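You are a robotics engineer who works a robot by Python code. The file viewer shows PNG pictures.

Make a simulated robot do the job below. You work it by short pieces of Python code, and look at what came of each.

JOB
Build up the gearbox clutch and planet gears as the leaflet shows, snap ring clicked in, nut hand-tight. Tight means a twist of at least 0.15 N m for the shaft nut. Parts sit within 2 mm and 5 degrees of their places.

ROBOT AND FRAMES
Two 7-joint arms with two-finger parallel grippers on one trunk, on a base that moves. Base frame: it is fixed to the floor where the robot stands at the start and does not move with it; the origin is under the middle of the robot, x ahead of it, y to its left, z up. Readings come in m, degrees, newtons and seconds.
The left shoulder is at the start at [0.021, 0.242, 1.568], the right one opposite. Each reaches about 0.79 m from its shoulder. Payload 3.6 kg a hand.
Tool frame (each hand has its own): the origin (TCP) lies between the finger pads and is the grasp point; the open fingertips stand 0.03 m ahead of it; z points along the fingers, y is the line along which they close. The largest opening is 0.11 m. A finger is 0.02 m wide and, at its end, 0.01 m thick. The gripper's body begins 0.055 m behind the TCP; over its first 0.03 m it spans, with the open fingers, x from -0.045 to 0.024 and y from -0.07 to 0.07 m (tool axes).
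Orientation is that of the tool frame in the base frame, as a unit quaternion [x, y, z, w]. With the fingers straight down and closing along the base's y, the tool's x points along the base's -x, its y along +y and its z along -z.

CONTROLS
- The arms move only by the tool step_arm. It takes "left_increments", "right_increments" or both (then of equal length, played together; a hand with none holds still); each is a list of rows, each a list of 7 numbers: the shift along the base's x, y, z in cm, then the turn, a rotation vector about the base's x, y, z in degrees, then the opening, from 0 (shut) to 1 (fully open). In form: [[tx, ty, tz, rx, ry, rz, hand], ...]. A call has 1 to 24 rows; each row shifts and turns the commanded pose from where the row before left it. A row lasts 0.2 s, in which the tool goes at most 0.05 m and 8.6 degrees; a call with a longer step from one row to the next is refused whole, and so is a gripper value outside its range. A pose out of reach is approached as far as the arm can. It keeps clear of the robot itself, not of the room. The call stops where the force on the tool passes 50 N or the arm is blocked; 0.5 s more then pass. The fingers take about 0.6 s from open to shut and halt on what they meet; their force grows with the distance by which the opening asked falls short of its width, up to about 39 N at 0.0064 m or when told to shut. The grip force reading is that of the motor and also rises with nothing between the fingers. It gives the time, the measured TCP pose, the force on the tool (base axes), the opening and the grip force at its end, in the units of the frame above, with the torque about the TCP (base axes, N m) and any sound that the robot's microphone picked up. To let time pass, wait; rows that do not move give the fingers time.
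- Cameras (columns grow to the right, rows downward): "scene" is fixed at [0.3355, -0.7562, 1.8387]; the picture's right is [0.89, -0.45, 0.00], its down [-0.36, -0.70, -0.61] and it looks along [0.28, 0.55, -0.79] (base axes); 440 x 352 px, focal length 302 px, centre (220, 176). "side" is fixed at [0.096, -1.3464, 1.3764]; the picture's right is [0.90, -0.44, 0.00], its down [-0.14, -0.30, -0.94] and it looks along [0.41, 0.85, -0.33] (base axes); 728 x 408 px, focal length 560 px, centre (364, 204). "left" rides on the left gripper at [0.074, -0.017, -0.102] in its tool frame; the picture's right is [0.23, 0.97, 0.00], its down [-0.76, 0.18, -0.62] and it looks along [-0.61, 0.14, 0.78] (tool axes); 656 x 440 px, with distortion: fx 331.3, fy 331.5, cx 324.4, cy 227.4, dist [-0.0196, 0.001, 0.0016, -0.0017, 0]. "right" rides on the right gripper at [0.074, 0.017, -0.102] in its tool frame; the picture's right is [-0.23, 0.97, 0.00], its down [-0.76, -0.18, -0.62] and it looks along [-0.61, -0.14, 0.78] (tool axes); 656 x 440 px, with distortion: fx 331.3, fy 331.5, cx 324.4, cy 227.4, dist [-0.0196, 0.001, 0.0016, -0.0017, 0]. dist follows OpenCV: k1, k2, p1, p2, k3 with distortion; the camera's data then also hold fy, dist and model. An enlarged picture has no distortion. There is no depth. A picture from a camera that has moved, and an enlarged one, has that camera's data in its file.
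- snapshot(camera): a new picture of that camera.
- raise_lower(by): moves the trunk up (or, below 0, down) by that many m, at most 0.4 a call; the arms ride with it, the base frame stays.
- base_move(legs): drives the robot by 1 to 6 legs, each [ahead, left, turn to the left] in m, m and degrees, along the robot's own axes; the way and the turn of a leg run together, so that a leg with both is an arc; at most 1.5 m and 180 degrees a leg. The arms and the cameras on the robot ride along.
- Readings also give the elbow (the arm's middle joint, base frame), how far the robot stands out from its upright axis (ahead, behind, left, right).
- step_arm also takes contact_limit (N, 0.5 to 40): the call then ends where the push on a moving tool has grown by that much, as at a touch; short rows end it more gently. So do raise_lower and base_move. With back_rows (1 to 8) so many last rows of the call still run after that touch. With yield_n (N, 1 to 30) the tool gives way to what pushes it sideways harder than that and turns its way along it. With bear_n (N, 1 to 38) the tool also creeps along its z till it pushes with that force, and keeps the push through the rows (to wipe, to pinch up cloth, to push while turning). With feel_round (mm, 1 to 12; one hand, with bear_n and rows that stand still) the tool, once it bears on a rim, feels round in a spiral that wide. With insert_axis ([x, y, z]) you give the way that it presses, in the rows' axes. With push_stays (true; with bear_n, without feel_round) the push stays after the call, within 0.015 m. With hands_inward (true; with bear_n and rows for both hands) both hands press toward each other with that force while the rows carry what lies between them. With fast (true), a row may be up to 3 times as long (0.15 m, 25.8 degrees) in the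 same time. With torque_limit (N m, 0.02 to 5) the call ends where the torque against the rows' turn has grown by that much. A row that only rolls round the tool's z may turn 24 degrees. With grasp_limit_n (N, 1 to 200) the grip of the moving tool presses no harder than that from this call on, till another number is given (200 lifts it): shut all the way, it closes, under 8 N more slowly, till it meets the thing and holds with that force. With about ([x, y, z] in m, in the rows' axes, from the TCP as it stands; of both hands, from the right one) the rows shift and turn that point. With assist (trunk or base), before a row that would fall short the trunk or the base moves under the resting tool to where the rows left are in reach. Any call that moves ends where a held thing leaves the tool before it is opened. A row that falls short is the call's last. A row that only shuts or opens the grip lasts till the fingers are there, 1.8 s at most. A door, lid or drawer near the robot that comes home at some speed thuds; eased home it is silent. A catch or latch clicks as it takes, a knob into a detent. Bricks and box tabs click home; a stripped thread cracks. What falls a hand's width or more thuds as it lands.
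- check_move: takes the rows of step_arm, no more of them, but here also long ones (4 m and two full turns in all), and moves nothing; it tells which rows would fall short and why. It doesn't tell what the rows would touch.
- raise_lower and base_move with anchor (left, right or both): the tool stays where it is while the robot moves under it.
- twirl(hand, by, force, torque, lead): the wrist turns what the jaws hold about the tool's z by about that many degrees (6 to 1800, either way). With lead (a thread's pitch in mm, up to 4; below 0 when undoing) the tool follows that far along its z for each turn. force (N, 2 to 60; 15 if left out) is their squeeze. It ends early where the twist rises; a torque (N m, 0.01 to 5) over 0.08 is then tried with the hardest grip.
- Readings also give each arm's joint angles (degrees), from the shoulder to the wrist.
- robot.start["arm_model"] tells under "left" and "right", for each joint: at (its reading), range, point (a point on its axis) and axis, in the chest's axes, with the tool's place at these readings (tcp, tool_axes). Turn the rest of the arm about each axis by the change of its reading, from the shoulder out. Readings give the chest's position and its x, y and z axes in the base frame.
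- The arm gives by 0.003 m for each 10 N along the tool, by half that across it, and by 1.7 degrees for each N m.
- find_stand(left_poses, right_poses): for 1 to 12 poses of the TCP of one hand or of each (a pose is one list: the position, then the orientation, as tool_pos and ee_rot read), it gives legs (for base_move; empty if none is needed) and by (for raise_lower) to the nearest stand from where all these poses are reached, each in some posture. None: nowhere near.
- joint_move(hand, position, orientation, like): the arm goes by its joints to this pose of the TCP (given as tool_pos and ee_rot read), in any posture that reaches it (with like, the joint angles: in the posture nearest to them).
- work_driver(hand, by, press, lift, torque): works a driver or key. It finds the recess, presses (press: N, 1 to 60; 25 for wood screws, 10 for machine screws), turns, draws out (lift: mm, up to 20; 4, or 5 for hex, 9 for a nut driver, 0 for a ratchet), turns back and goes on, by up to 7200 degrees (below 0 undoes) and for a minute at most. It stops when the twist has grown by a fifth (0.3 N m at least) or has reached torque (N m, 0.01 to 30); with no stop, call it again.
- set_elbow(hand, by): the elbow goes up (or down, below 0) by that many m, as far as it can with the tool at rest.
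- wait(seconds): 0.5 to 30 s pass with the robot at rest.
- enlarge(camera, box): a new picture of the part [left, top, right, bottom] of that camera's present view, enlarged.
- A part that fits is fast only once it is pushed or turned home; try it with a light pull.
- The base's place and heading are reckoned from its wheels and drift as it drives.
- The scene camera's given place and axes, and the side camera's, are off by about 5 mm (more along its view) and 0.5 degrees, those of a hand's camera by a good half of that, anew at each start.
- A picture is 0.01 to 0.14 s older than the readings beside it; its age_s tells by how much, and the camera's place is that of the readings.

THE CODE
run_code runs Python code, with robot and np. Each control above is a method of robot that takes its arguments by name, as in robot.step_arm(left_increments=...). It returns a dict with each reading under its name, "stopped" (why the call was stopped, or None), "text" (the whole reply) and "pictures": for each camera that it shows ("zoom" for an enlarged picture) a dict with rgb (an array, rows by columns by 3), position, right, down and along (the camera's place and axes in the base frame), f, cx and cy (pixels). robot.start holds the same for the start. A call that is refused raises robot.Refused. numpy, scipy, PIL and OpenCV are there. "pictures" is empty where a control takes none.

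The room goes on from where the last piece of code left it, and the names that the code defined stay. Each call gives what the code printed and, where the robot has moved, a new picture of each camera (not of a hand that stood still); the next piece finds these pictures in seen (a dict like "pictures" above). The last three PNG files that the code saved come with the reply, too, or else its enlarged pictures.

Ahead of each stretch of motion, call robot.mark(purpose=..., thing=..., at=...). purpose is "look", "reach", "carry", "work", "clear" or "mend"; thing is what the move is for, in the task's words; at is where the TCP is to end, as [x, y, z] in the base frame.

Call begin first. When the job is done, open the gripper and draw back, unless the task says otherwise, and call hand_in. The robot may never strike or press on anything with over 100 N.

Request:
begin()

```text
The code runs in /workdir/runs/start0.
time: 0.0
left_tool_pos: [0.3833, 0.1469, 1.1429]
left_ee_rot: [-0.001, 1.0, 0.0, 0.0]
left_contact_force: [-0.8, -0.5, -0.3]
left_wrist_torque: [0.03, 0.01, -0.03]
left_finger_gap: 0.1098
left_finger_force: 0.2
left_joint angles: [11.2, -5.2, -12.2, 96.4, 50.5, -139.0, 65.4]
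left_elbow: [0.1068, 0.2058, 1.2693]
right_tool_pos: [0.3767, -0.1674, 1.1191]
right_ee_rot: [0.001, 1.0, 0.0, 0.0]
right_contact_force: [0.5, 0.4, -0.8]
right_wrist_torque: [-0.03, -0.01, 0.02]
right_finger_gap: 0.1103
right_finger_force: 0.0
right_joint angles: [59.1, 35.6, -96.9, 95.7, -142.7, 81.9, -136.2]
right_elbow: [0.2503, -0.4006, 1.4252]
trunk travel left (down, up): [-0.681, 0.082]
robot x, y, heading: [-0.001, 0.0006, 0.3]
stands out: [0.442, 0.285, 0.3, 0.467]
chest position: [0.0019, 0.0001, 1.5675]
chest axes: [[1.0, 0.0, -0.002], [0.0, 1.0, 0.0001], [0.002, -0.0001, 1.0]]
at 0 s; pictures: scene, right, left, side
```

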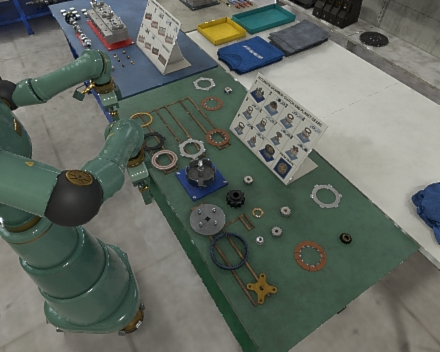

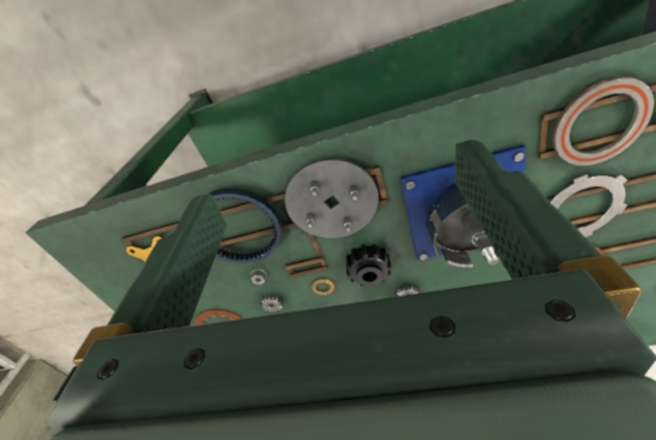

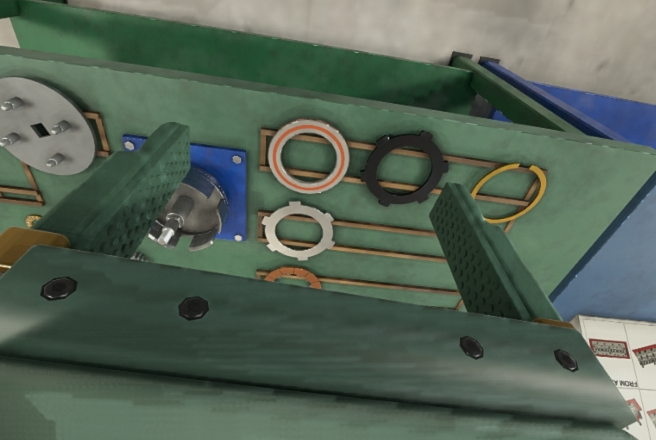

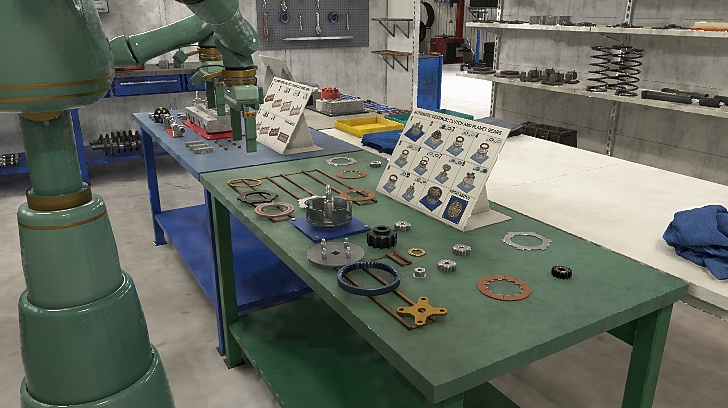

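```python
from PIL import Image
import cv2
def save(p,name):
    Image.fromarray(p['rgb']).save(name)
r=robot.enlarge(camera='side',box=[370,100,520,235]); save(r['pictures']['zoom'],'leaf_side.png')
print(r['text'])
print({k:v for k,v in r['pictures']['zoom'].items() if k!='rgb'}, r['pictures']['zoom']['rgb'].shape)
r=robot.enlarge(camera='scene',box=[225,70,335,190]); save(r['pictures']['zoom'],'leaf_scene.png')
print(robot.start.keys())
print(robot.start['arm_model'])
```

```text
3.02 times; it has an f, cx and cy of its own
{'position': array([ 0.096 , -1.3464,  1.3764]), 'right': array([ 0.8999, -0.436 ,  0.    ]), 'down': array([-0.1445, -0.2982, -0.9435]), 'along': array([ 0.4114,  0.8491, -0.3314]), 'f': 1693.9, 'cx': 119.2, 'cy': 314.3, 'age_s': 0.055} (408, 728, 3)
dict_keys(['stopped', 'text', 'time', 'left_tool_pos', 'left_ee_rot', 'left_contact_force', 'left_wrist_torque', 'left_finger_gap', 'left_finger_force', 'left_joint angles', 'left_elbow', 'right_tool_pos', 'right_ee_rot', 'right_contact_force', 'right_wrist_torque', 'right_finger_gap', 'right_finger_force', 'right_joint angles', 'right_elbow', 'trunk travel left (down, up)', 'robot x, y, heading', 'stands out', 'chest position', 'chest axes', 'pictures', 'arm_model'])
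{'left': {'at': [11.23, -5.16, -12.24, 96.45, 50.47, -139.01, 65.38], 'range': [[-66.0, 170.0], [-23.0, 147.0], [-147.0, 147.0], [2.0, 144.0], [-164.0, 164.0], [-164.0, 164.0], [-172.0, 172.0]], 'point': [[0.0195, 0.1738, 0.0002], [0.0195, 0.2418, 0.0002], [0.0376, 0.2334, -0.0912], [0.1079, 0.2076, -0.2984], [0.2021, 0.1859, -0.2968], [0.3836, 0.1468, -0.2345], [0.3837, 0.1468, -0.2895]], 'axis': [[0.0, -1.0, 0.0001], [0.9808, 0.0, 0.195], [-0.1942, 0.0901, 0.9768], [-0.225, -0.9733, 0.045], [-0.927, 0.1996, -0.3177], [-0.7882, -0.3609, 0.4985], [-0.002, -0.0001, 1.0]], 'slides': [False, False, False, False, False, False, False], 'tcp': [0.384, 0.1468, -0.4245], 'tool_axes': [[-1.0, -0.0001, -0.002], [-0.0001, 1.0, 0.0001], [0.002, 0.0001, -1.0]]}, 'right': {'at': [59.08, 35.56, -96.87, 95.74, -142.73, 81.87, -136.18], 'range': [[-66.0, 170.0], [-23.0, 147.0], [-147.0, 147.0], [2.0, 144.0], [-164.0, 164.0], [-164.0, 164.0], [-172.0, 172.0]], 'point': [[0.0195, -0.1736, 0.0003], [0.0195, -0.2416, 0.0003], [0.0848, -0.296, -0.0388], [0.2499, -0.3995, -0.1417], [0.3048, -0.3346, -0.1877], [0.3757, -0.1659, -0.2573], [0.3758, -0.1659, -0.3123]], 'axis': [[0.0, -1.0, 0.0001], [-0.5136, -0.0001, -0.8581], [0.698, -0.5816, -0.4177], [0.5695, 0.0973, 0.8162], [0.362, 0.8618, -0.3554], [-0.5983, 0.625, -0.5013], [0.002, 0.0001, -1.0]], 'slides': [False, False, False, False, False, False, False], 'tcp': [0.3761, -0.1658, -0.4473], 'tool_axes': [[-1.0, 0.0003, -0.002], [0.0003, 1.0, 0.0001], [0.002, 0.0001, -1.0]]}}
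at 0 s; pictures: leaf_side.png, leaf_scene.png
```

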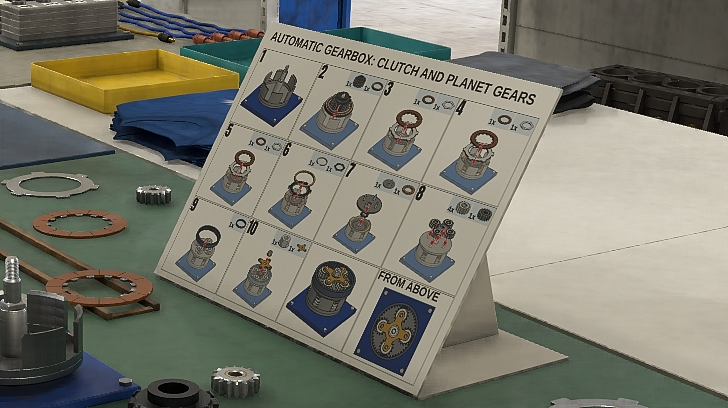

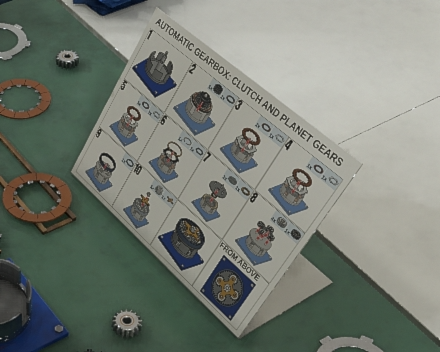

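```python
def zoom(cam,box,name=None,scale=1):
    r=robot.enlarge(camera=cam,box=[int(round(b)) for b in box]); p=r['pictures']['zoom']
    if name:
        im=Image.fromarray(p['rgb'])
        if scale!=1: im=im.resize((int(im.width*scale),int(im.height*scale)),Image.LANCZOS)
        im.save(name)
    return p
p=zoom('side',[395,108,455,142],'l1.png',2)
print(p['f'])
p=zoom('side',[443,118,503,152],'l2.png',2)
p=zoom('side',[385,138,445,172],'l3.png',2)
```

```text
6725.8
at 0 s; pictures: l1.png, l2.png, l3.png
```

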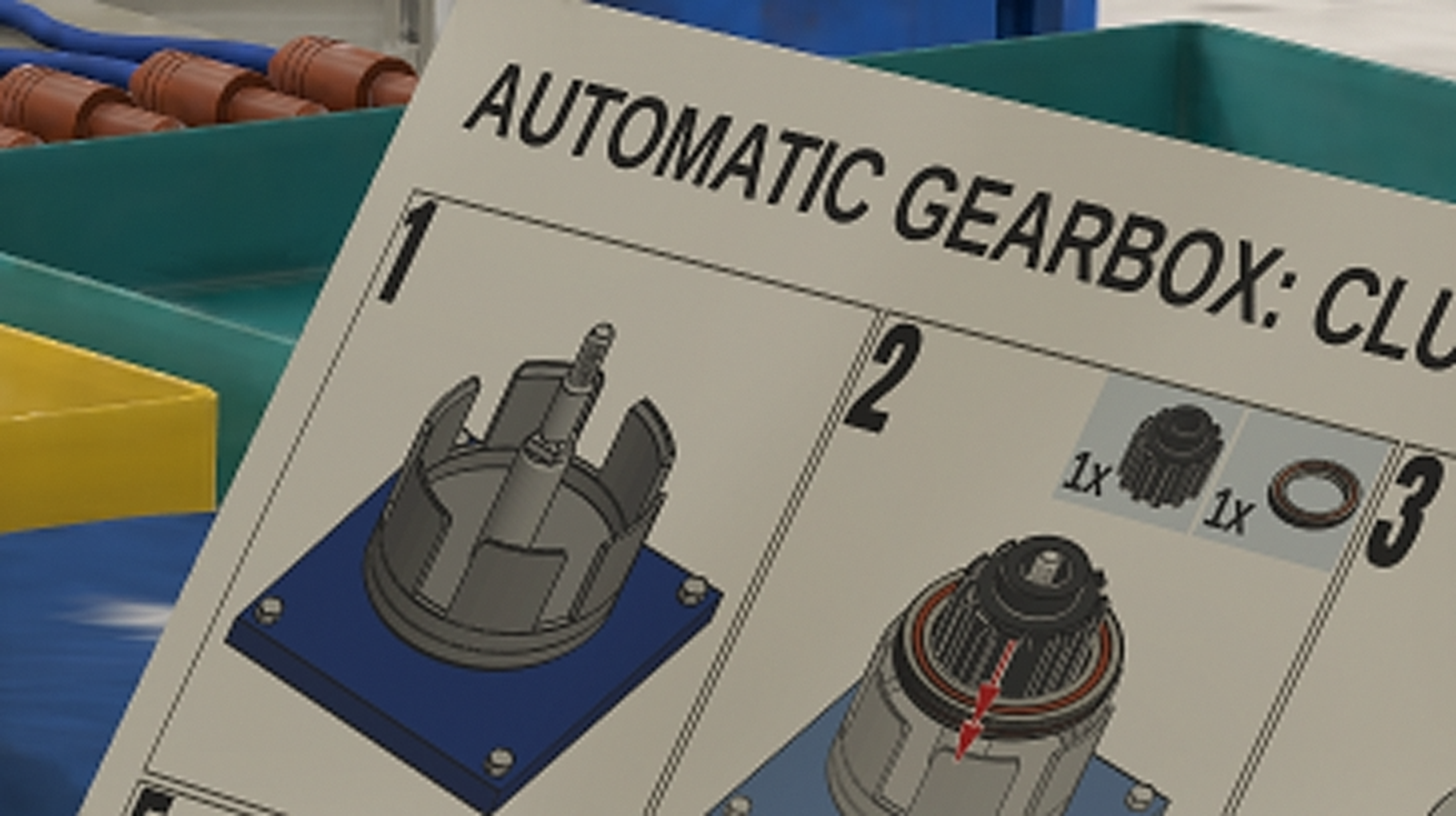

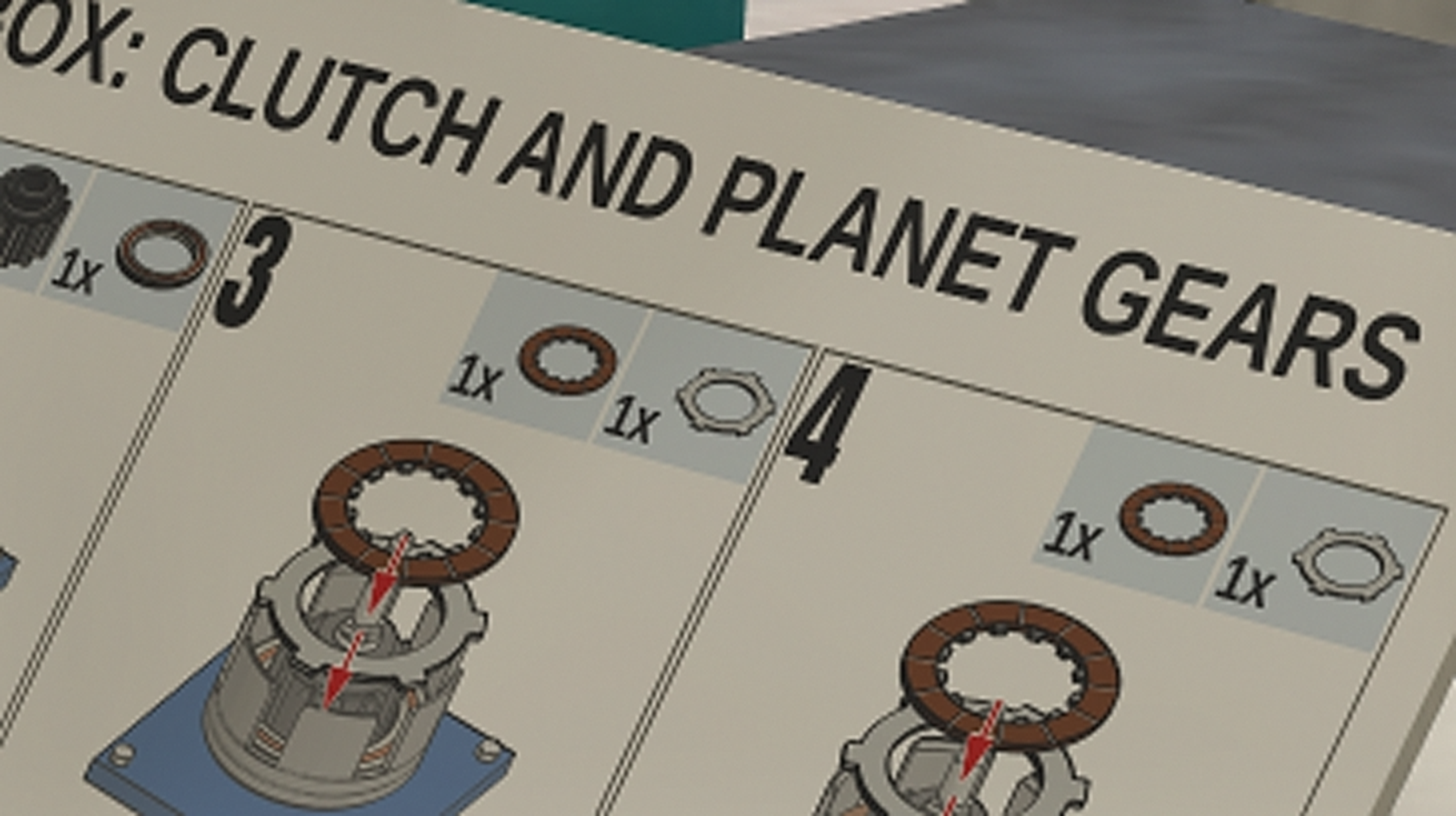

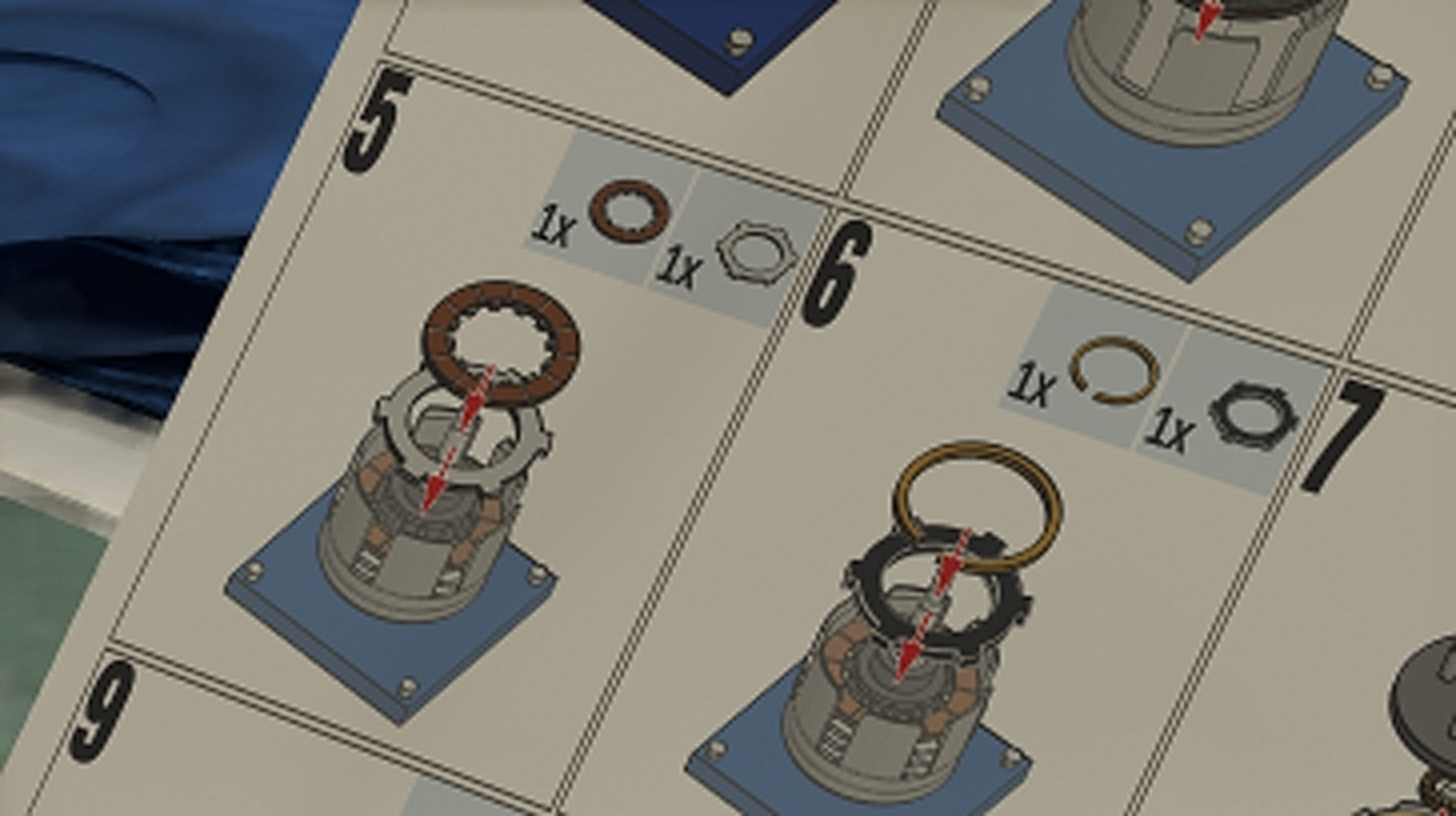

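```python
p=zoom('side',[432,153,492,193],'l1.png',2)
p=zoom('side',[375,166,435,202],'l2.png',2)
p=zoom('side',[415,183,480,226],'l3.png',2)
```

```text
at 0 s; pictures: l1.png, l2.png, l3.png
```

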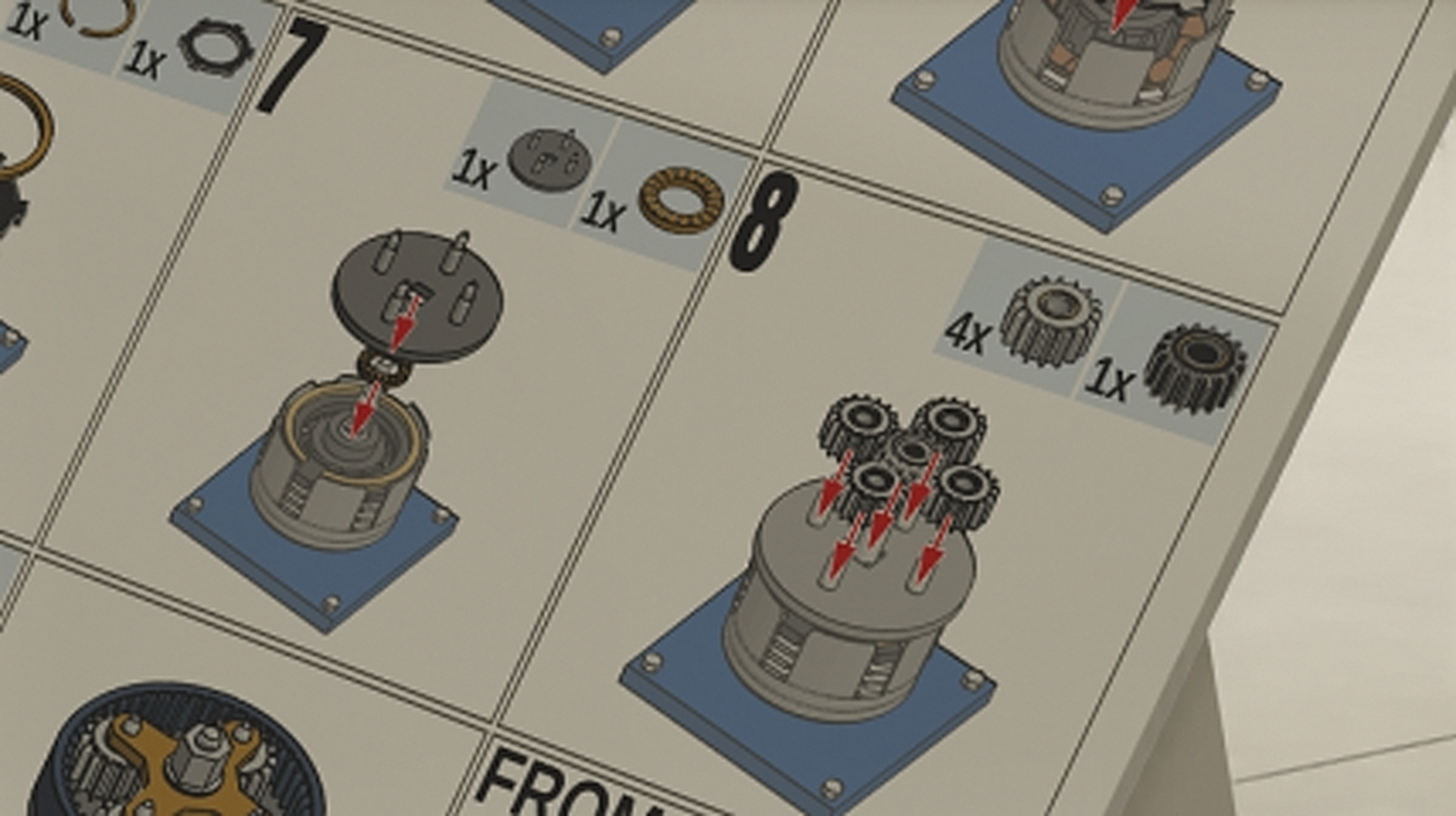

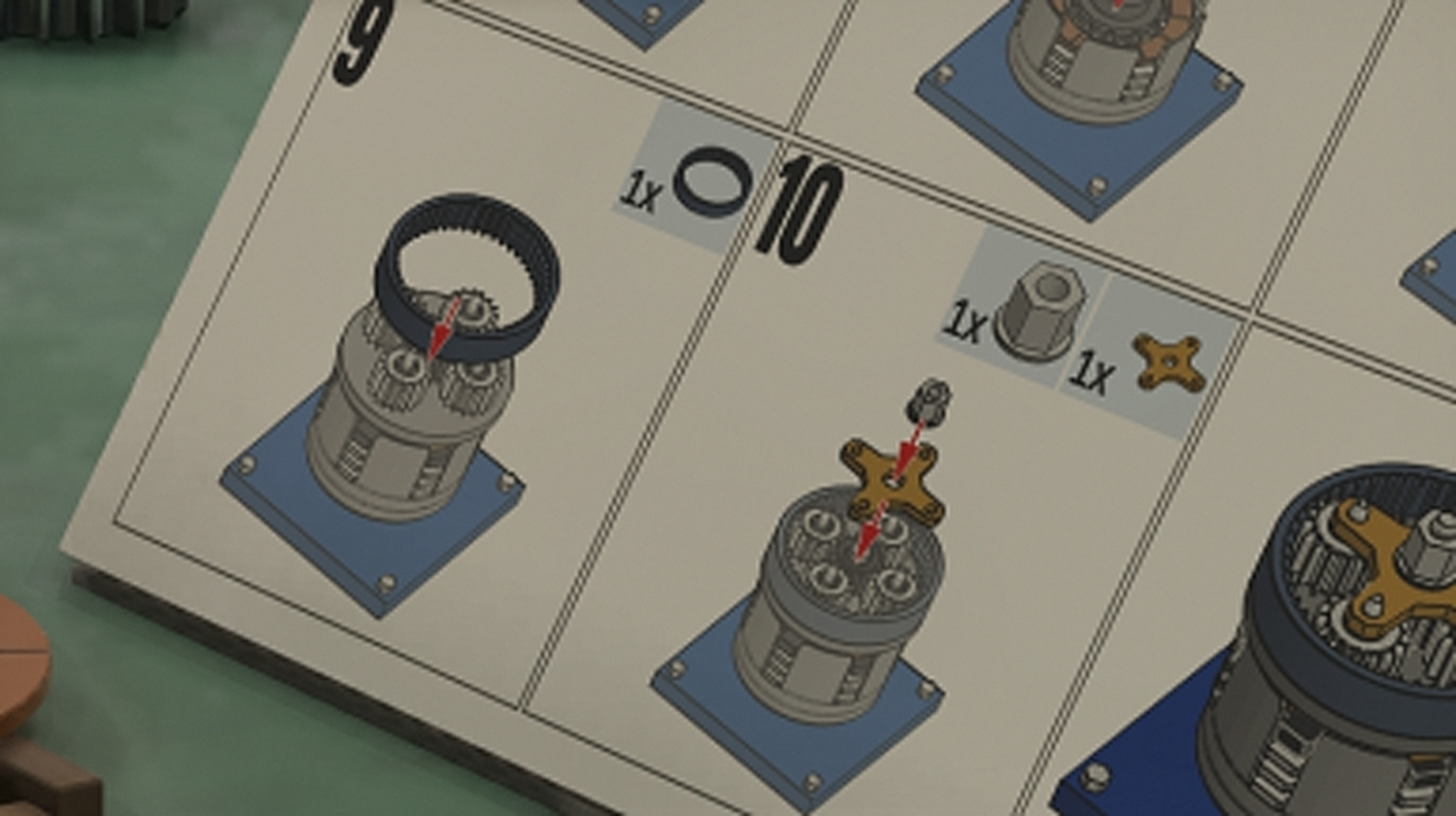

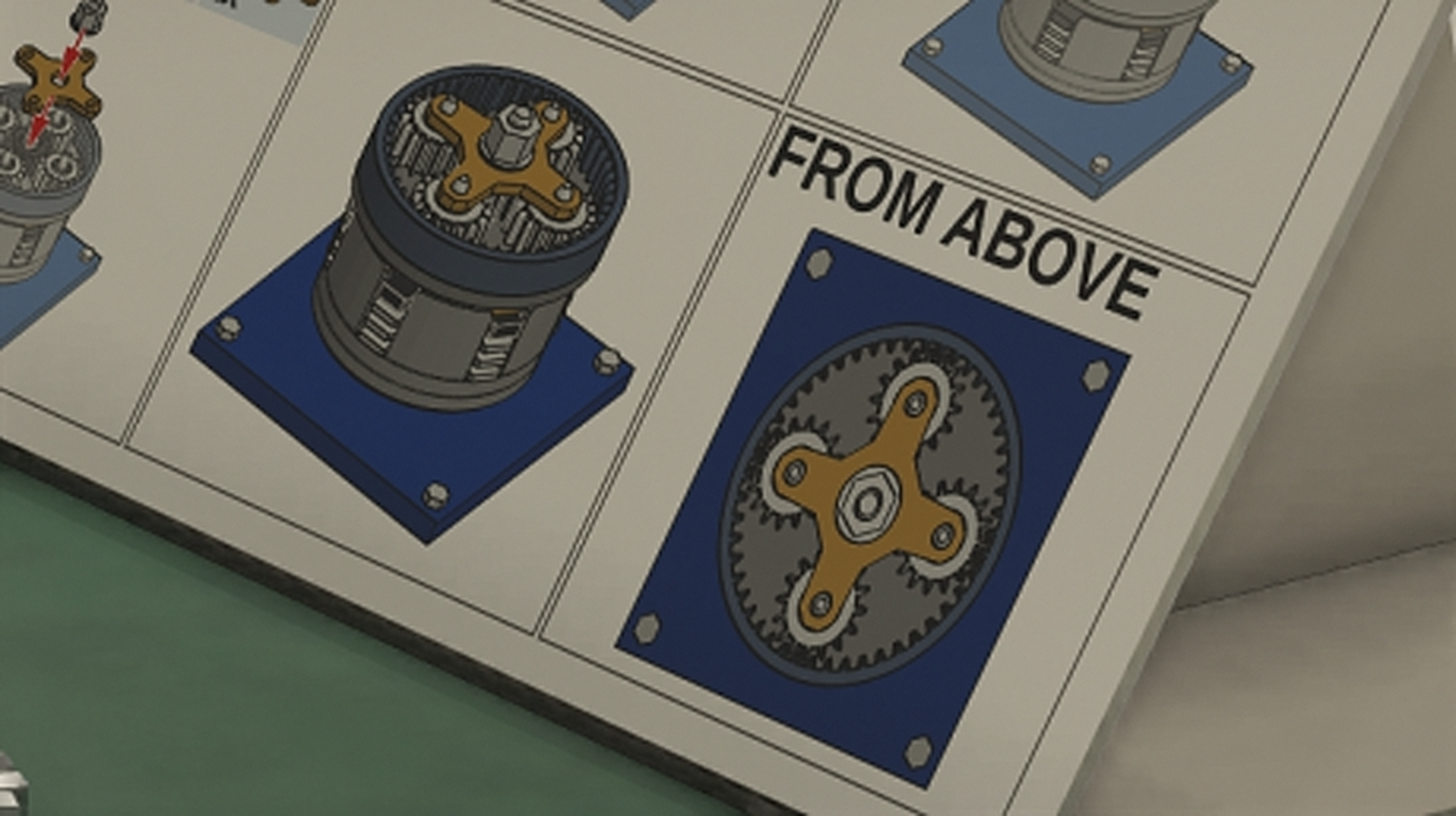

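```python
p=zoom('side',[220,155,400,255],'l1.png',2)
p=zoom('side',[300,205,480,335],'l2.png',2)
p=zoom('scene',[115,70,345,320],'l3.png',3)
```

```text
at 0 s; pictures: l1.png, l2.png, l3.png
```

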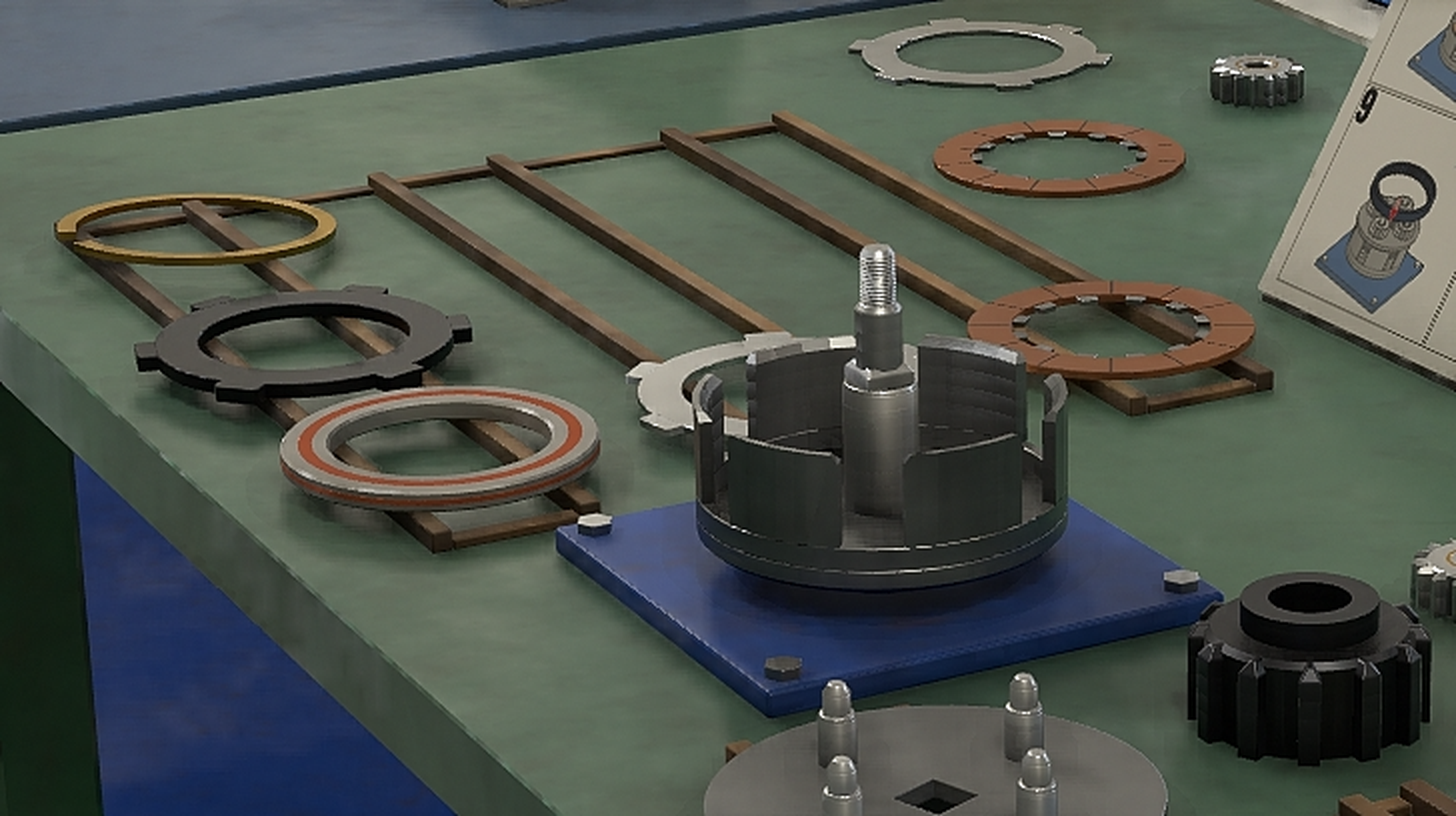

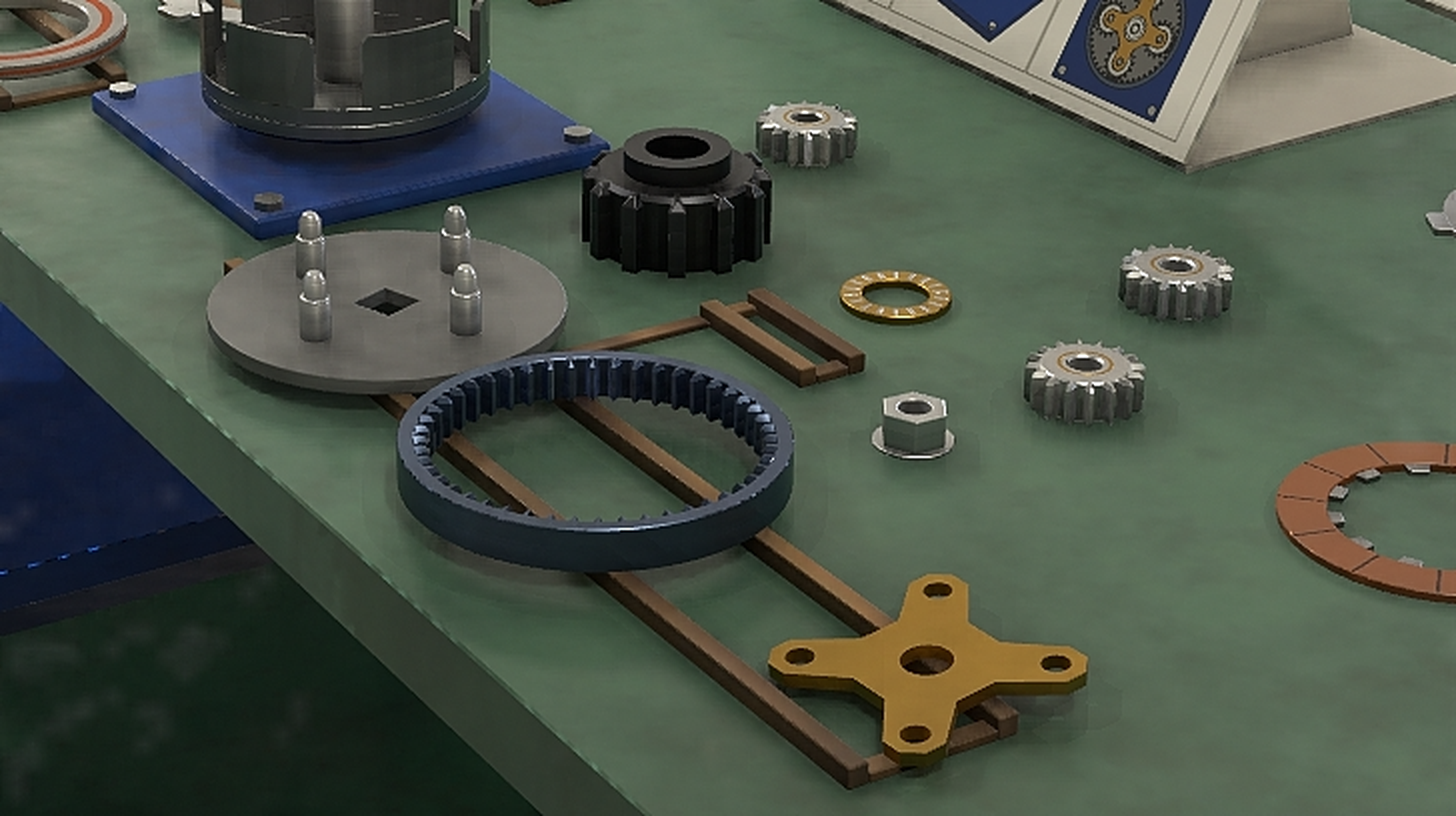

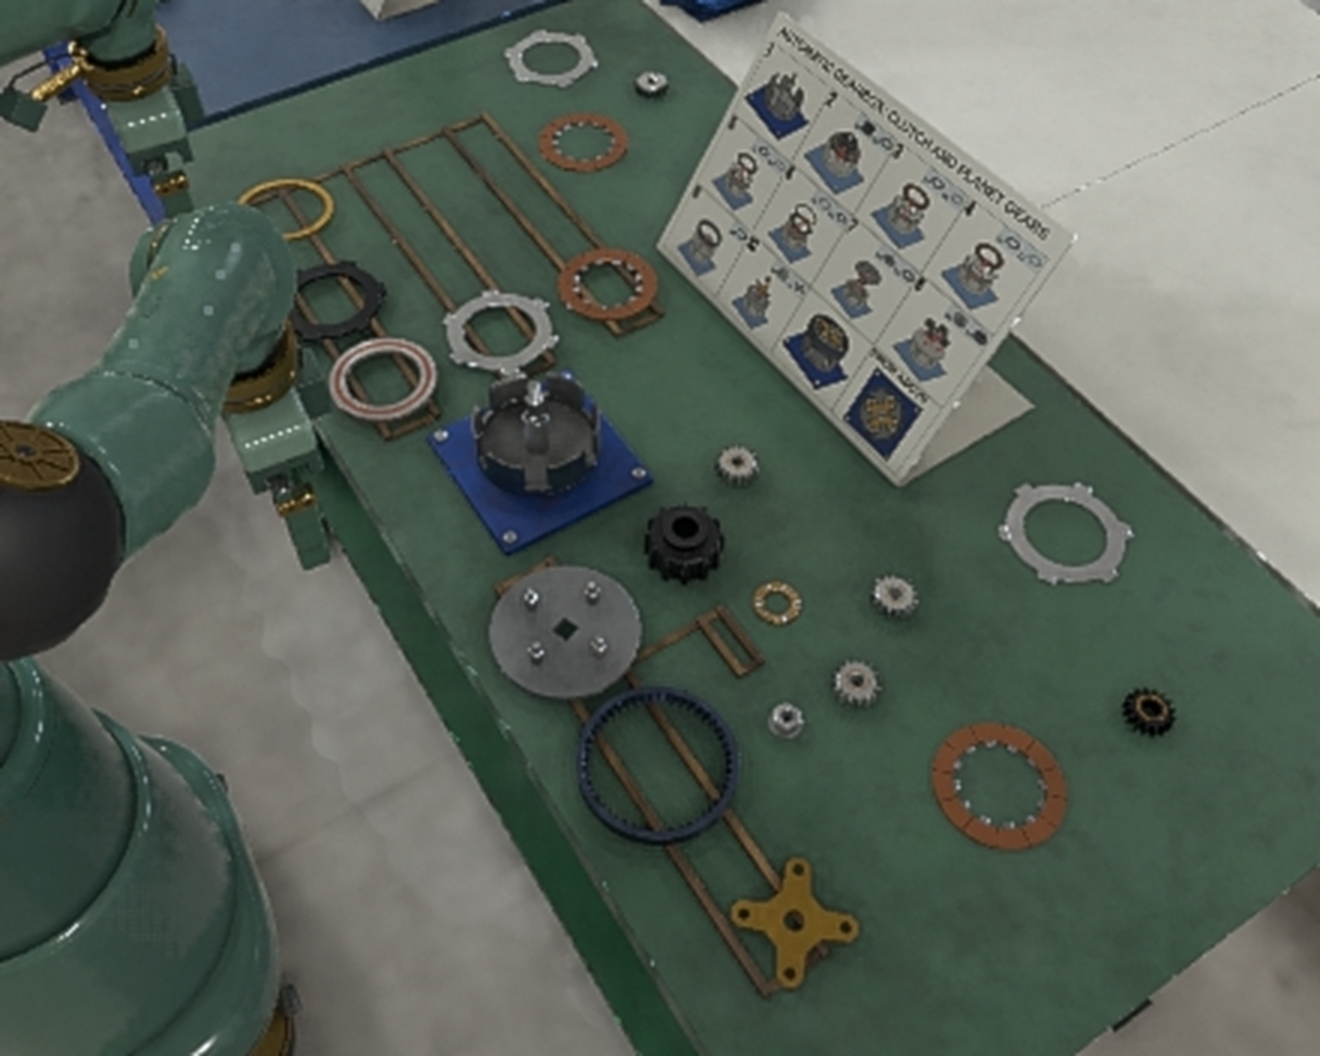

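```python
Z={}
Z['r1']=zoom('right',[390,130,540,280],'l1.png',2)
Z['l1']=zoom('left',[110,120,260,270],'l2.png',2)
Z['r2']=zoom('right',[230,150,420,320],'l3.png',2)
for k in Z: print({kk:v for kk,v in Z[k].items() if kk!='rgb'})
for k in robot.start['pictures']: print(k,{kk:v for kk,v in robot.start['pictures'][k].items() if kk!='rgb'})
```

```text
{'position': array([ 0.3022, -0.1483,  1.2222]), 'right': array([2.256e-01, 9.742e-01, 2.000e-04]), 'down': array([ 0.7623, -0.1767,  0.6227]), 'along': array([ 0.6067, -0.1403, -0.7825]), 'f': 968.3, 'cx': -87.9, 'cy': 289.0, 'age_s': 0.049}
{'position': array([0.3096, 0.1295, 1.2429]), 'right': array([-2.273e-01,  9.738e-01,  4.000e-04]), 'down': array([0.7628, 0.1778, 0.6217]), 'along': array([ 0.6053,  0.1417, -0.7832]), 'f': 972.7, 'cx': 739.6, 'cy': 318.7, 'age_s': 0.026}
{'position': array([ 0.3022, -0.1483,  1.2222]), 'right': array([2.256e-01, 9.742e-01, 2.000e-04]), 'down': array([ 0.7623, -0.1767,  0.6227]), 'along': array([ 0.6067, -0.1403, -0.7825]), 'f': 862.0, 'cx': 325.9, 'cy': 202.2, 'age_s': 0.049}
scene {'position': array([ 0.3355, -0.7562,  1.8387]), 'right': array([ 0.8927, -0.4507,  0.    ]), 'down': array([-0.3557, -0.7045, -0.6142]), 'along': array([ 0.2768,  0.5483, -0.7892]), 'f': 302.2, 'cx': 220.0, 'cy': 176.0, 'age_s': 0.067}
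right {'position': array([ 0.3022, -0.1483,  1.2222]), 'right': array([2.256e-01, 9.742e-01, 2.000e-04]), 'down': array([ 0.7623, -0.1767,  0.6227]), 'along': array([ 0.6067, -0.1403, -0.7825]), 'f': 331.3, 'cx': 324.4, 'cy': 227.4, 'fy': 331.5, 'dist': array([-0.0196,  0.001 ,  0.0016, -0.0017,  0.    ]), 'model': 'radial', 'age_s': 0.049}
left {'position': array([0.3096, 0.1295, 1.2429]), 'right': array([-2.273e-01,  9.738e-01,  4.000e-04]), 'down': array([0.7628, 0.1778, 0.6217]), 'along': array([ 0.6053,  0.1417, -0.7832]), 'f': 331.3, 'cx': 324.4, 'cy': 227.4, 'fy': 331.5, 'dist': array([-0.0196,  0.001 ,  0.0016, -0.0017,  0.    ]), 'model': 'radial', 'age_s': 0.026}
side {'position': array([ 0.096 , -1.3464,  1.3764]), 'right': array([ 0.8999, -0.436 ,  0.    ]), 'down': array([-0.1445, -0.2982, -0.9435]), 'along': array([ 0.4114,  0.8491, -0.3314]), 'f': 560.5, 'cx': 364.0, 'cy': 204.0, 'age_s': 0.055}
at 0 s; pictures: l1.png, l2.png, l3.png
```

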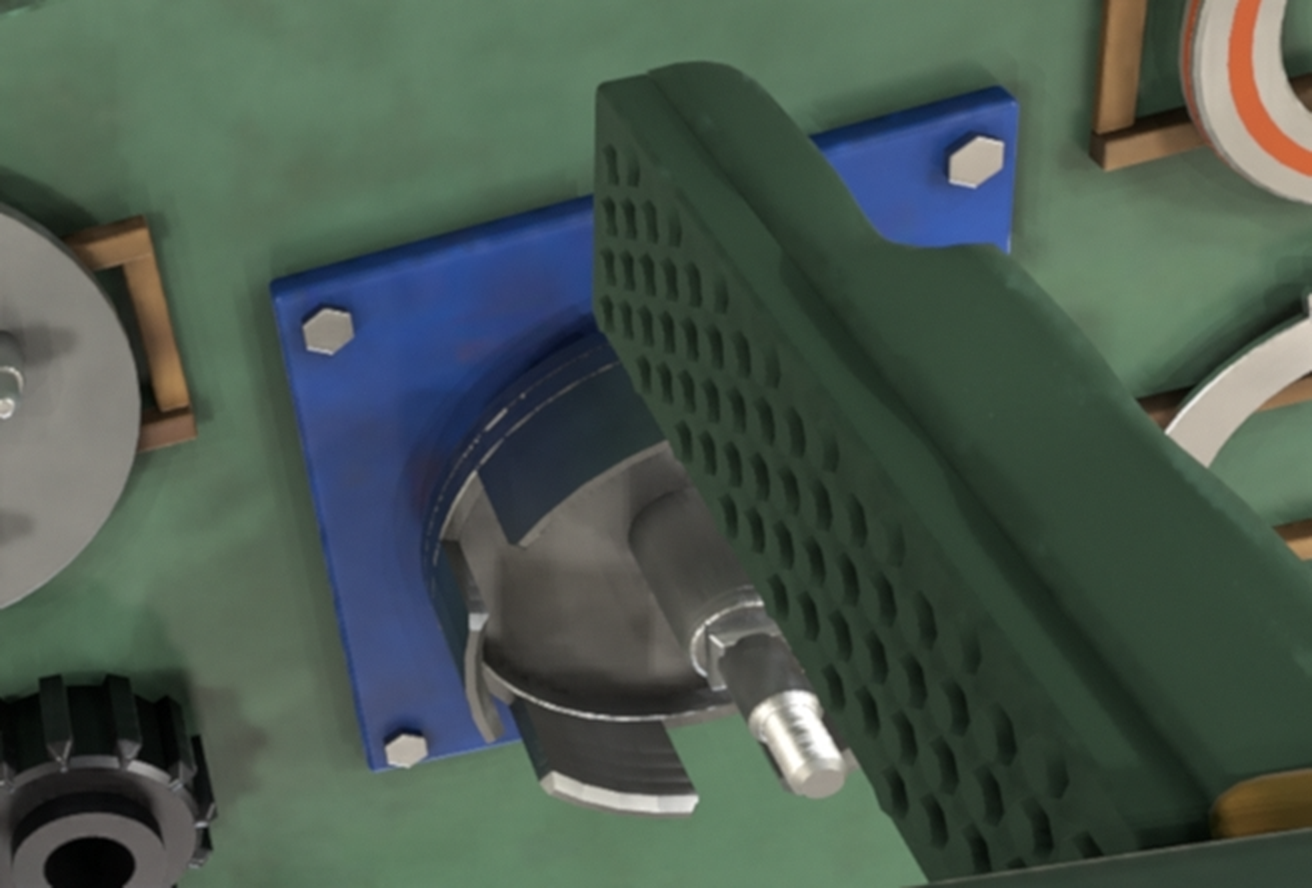

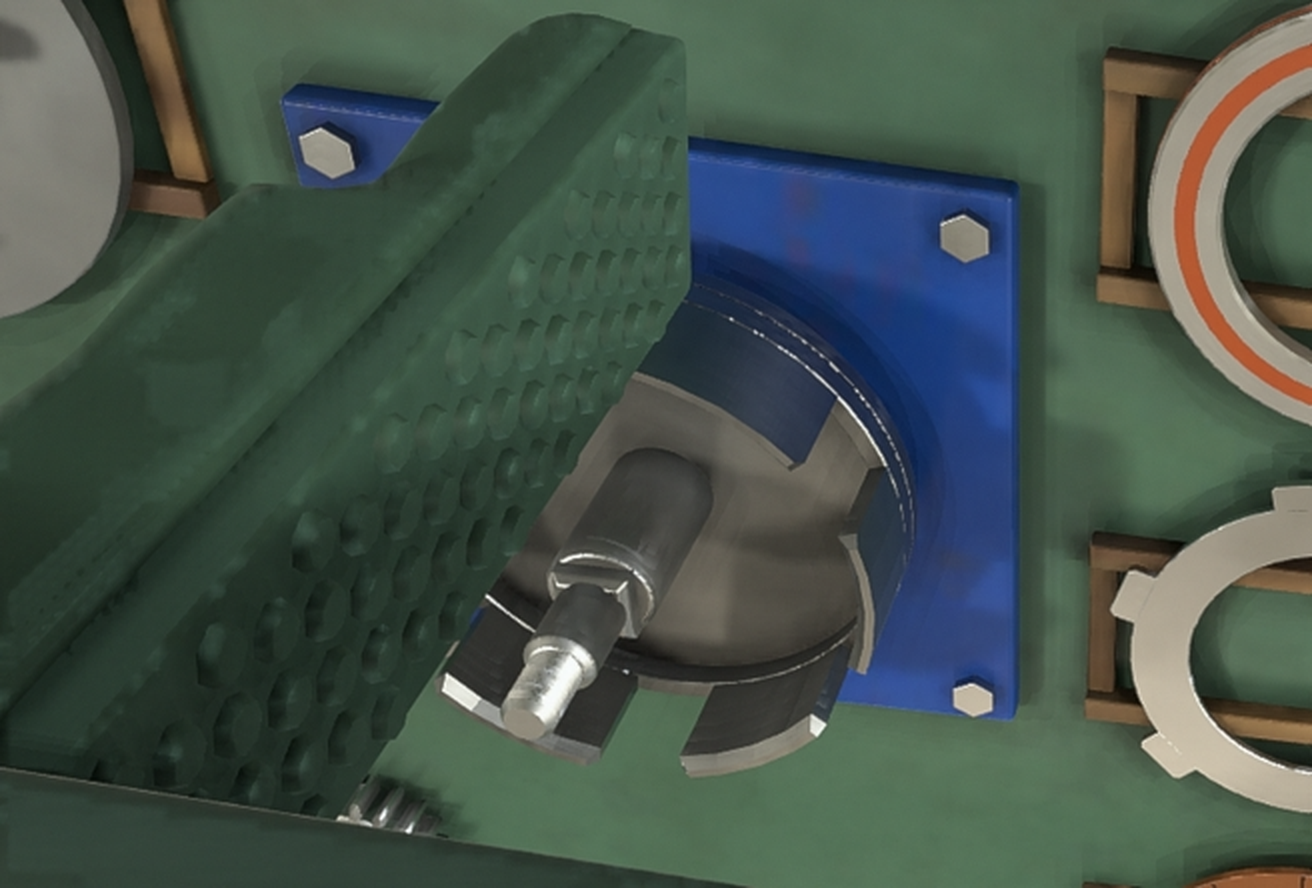

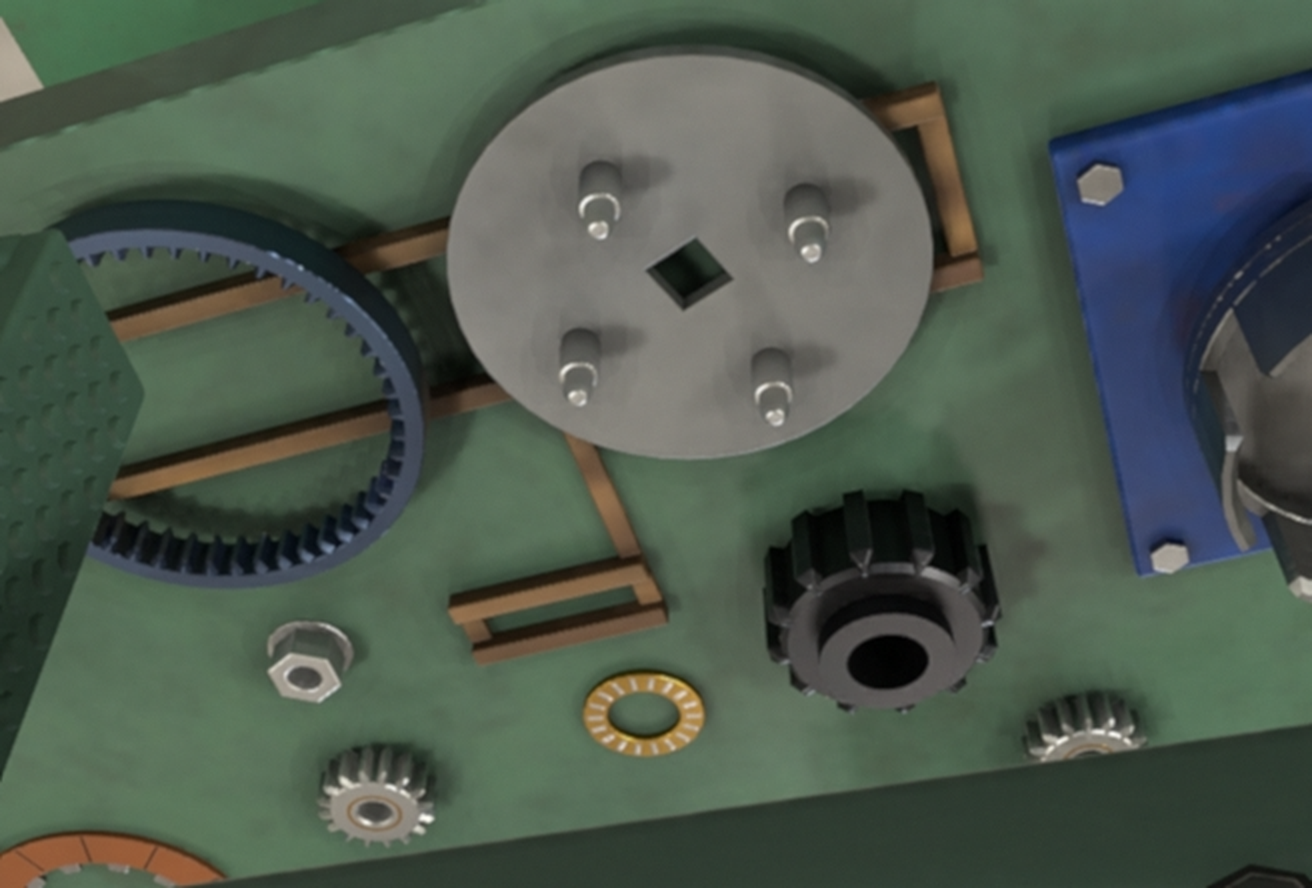

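```python
from scipy.spatial.transform import Rotation as Rot
from scipy.optimize import least_squares
np.set_printoptions(precision=4,suppress=True,linewidth=160)
def camR(p): return np.array([p['right'],p['down'],p['along']]).T
def ray(p,u,v):
    if 'dist' in p and p.get('dist') is not None:
        K=np.array([[p['f'],0,p['cx']],[0,p.get('fy',p['f']),p['cy']],[0,0,1.]])
        x,y=cv2.undistortPoints(np.array([[[u,v]]],float),K,np.array(p['dist']))[0,0]
    else: x,y=(u-p['cx'])/p['f'],(v-p['cy'])/p['f']
    d=camR(p)@np.array([x,y,1.]); return np.array(p['position']),d/np.linalg.norm(d)
def proj(p,X):
    X=np.atleast_2d(X); c=(X-np.array(p['position']))@camR(p)
    x=c[:,0]/c[:,2]; y=c[:,1]/c[:,2]
    if 'dist' in p and p.get('dist') is not None:
        k1,k2,p1,p2,k3=p['dist']; r2=x*x+y*y; f=1+k1*r2+k2*r2*r2
        x,y=x*f+2*p1*x*y+p2*(r2+2*x*x), y*f+p1*(r2+2*y*y)+2*p2*x*y
    return np.stack([p['f']*x+p['cx'],p.get('fy',p['f'])*y+p['cy']],1)
def onz(p,u,v,z):
    o,d=ray(p,u,v); return o+d*(z-o[2])/d[2]
def tri(obs):
    A=np.zeros((3,3));b=np.zeros(3); rs=[ray(*o) for o in obs]
    for o,d in rs:
        M=np.eye(3)-np.outer(d,d);A+=M;b+=M@o
    X=np.linalg.solve(A,b)
    return X,[float(np.linalg.norm(np.cross(X-o,d))) for o,d in rs]
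print(tri([(Z['r1'],164,165.5),(Z['l1'],164,76)]))
print(tri([(Z['r1'],488,80.5),(Z['l1'],482,118.5)]))
print(tri([(Z['r1'],410,389),(Z['l1'],262,359.5)]))
Z['s1']=zoom('side',[220,155,400,255])
Z['c1']=zoom('scene',[115,70,345,320])
print(tri([(Z['s1'],391.5,331),(Z['c1'],170,179)]))
print(tri([(Z['s1'],297,260.5),(Z['c1'],147,145)]))
print(tri([(Z['s1'],439,123.5),(Z['c1'],179,128)]))
print(tri([(Z['s1'],590.5,288.5),(Z['c1'],213,157.6)]))
```

```text
(array([ 0.5595, -0.0856,  0.8243]), [0.004193290832865752, 0.004193290832865834])
(array([0.5482, 0.0585, 0.8237]), [0.004084108144837934, 0.004084108144838132])
(array([ 0.6258, -0.0087,  0.9278]), [0.003312024421156971, 0.00331202442115694])
(array([ 0.5564, -0.1057,  0.8265]), [0.006648686209193404, 0.006648686209193356])
(array([0.5442, 0.0396, 0.8262]), [0.006611872804767605, 0.00661187280476759])
(array([ 0.6252, -0.0263,  0.9312]), [0.005328606382991035, 0.005328606382991054])
(array([ 0.7019, -0.0924,  0.825 ]), [0.006846262916955701, 0.00684626291695566])
at 0 s; pictures: 016_zoom.png, 017_zoom.png
```

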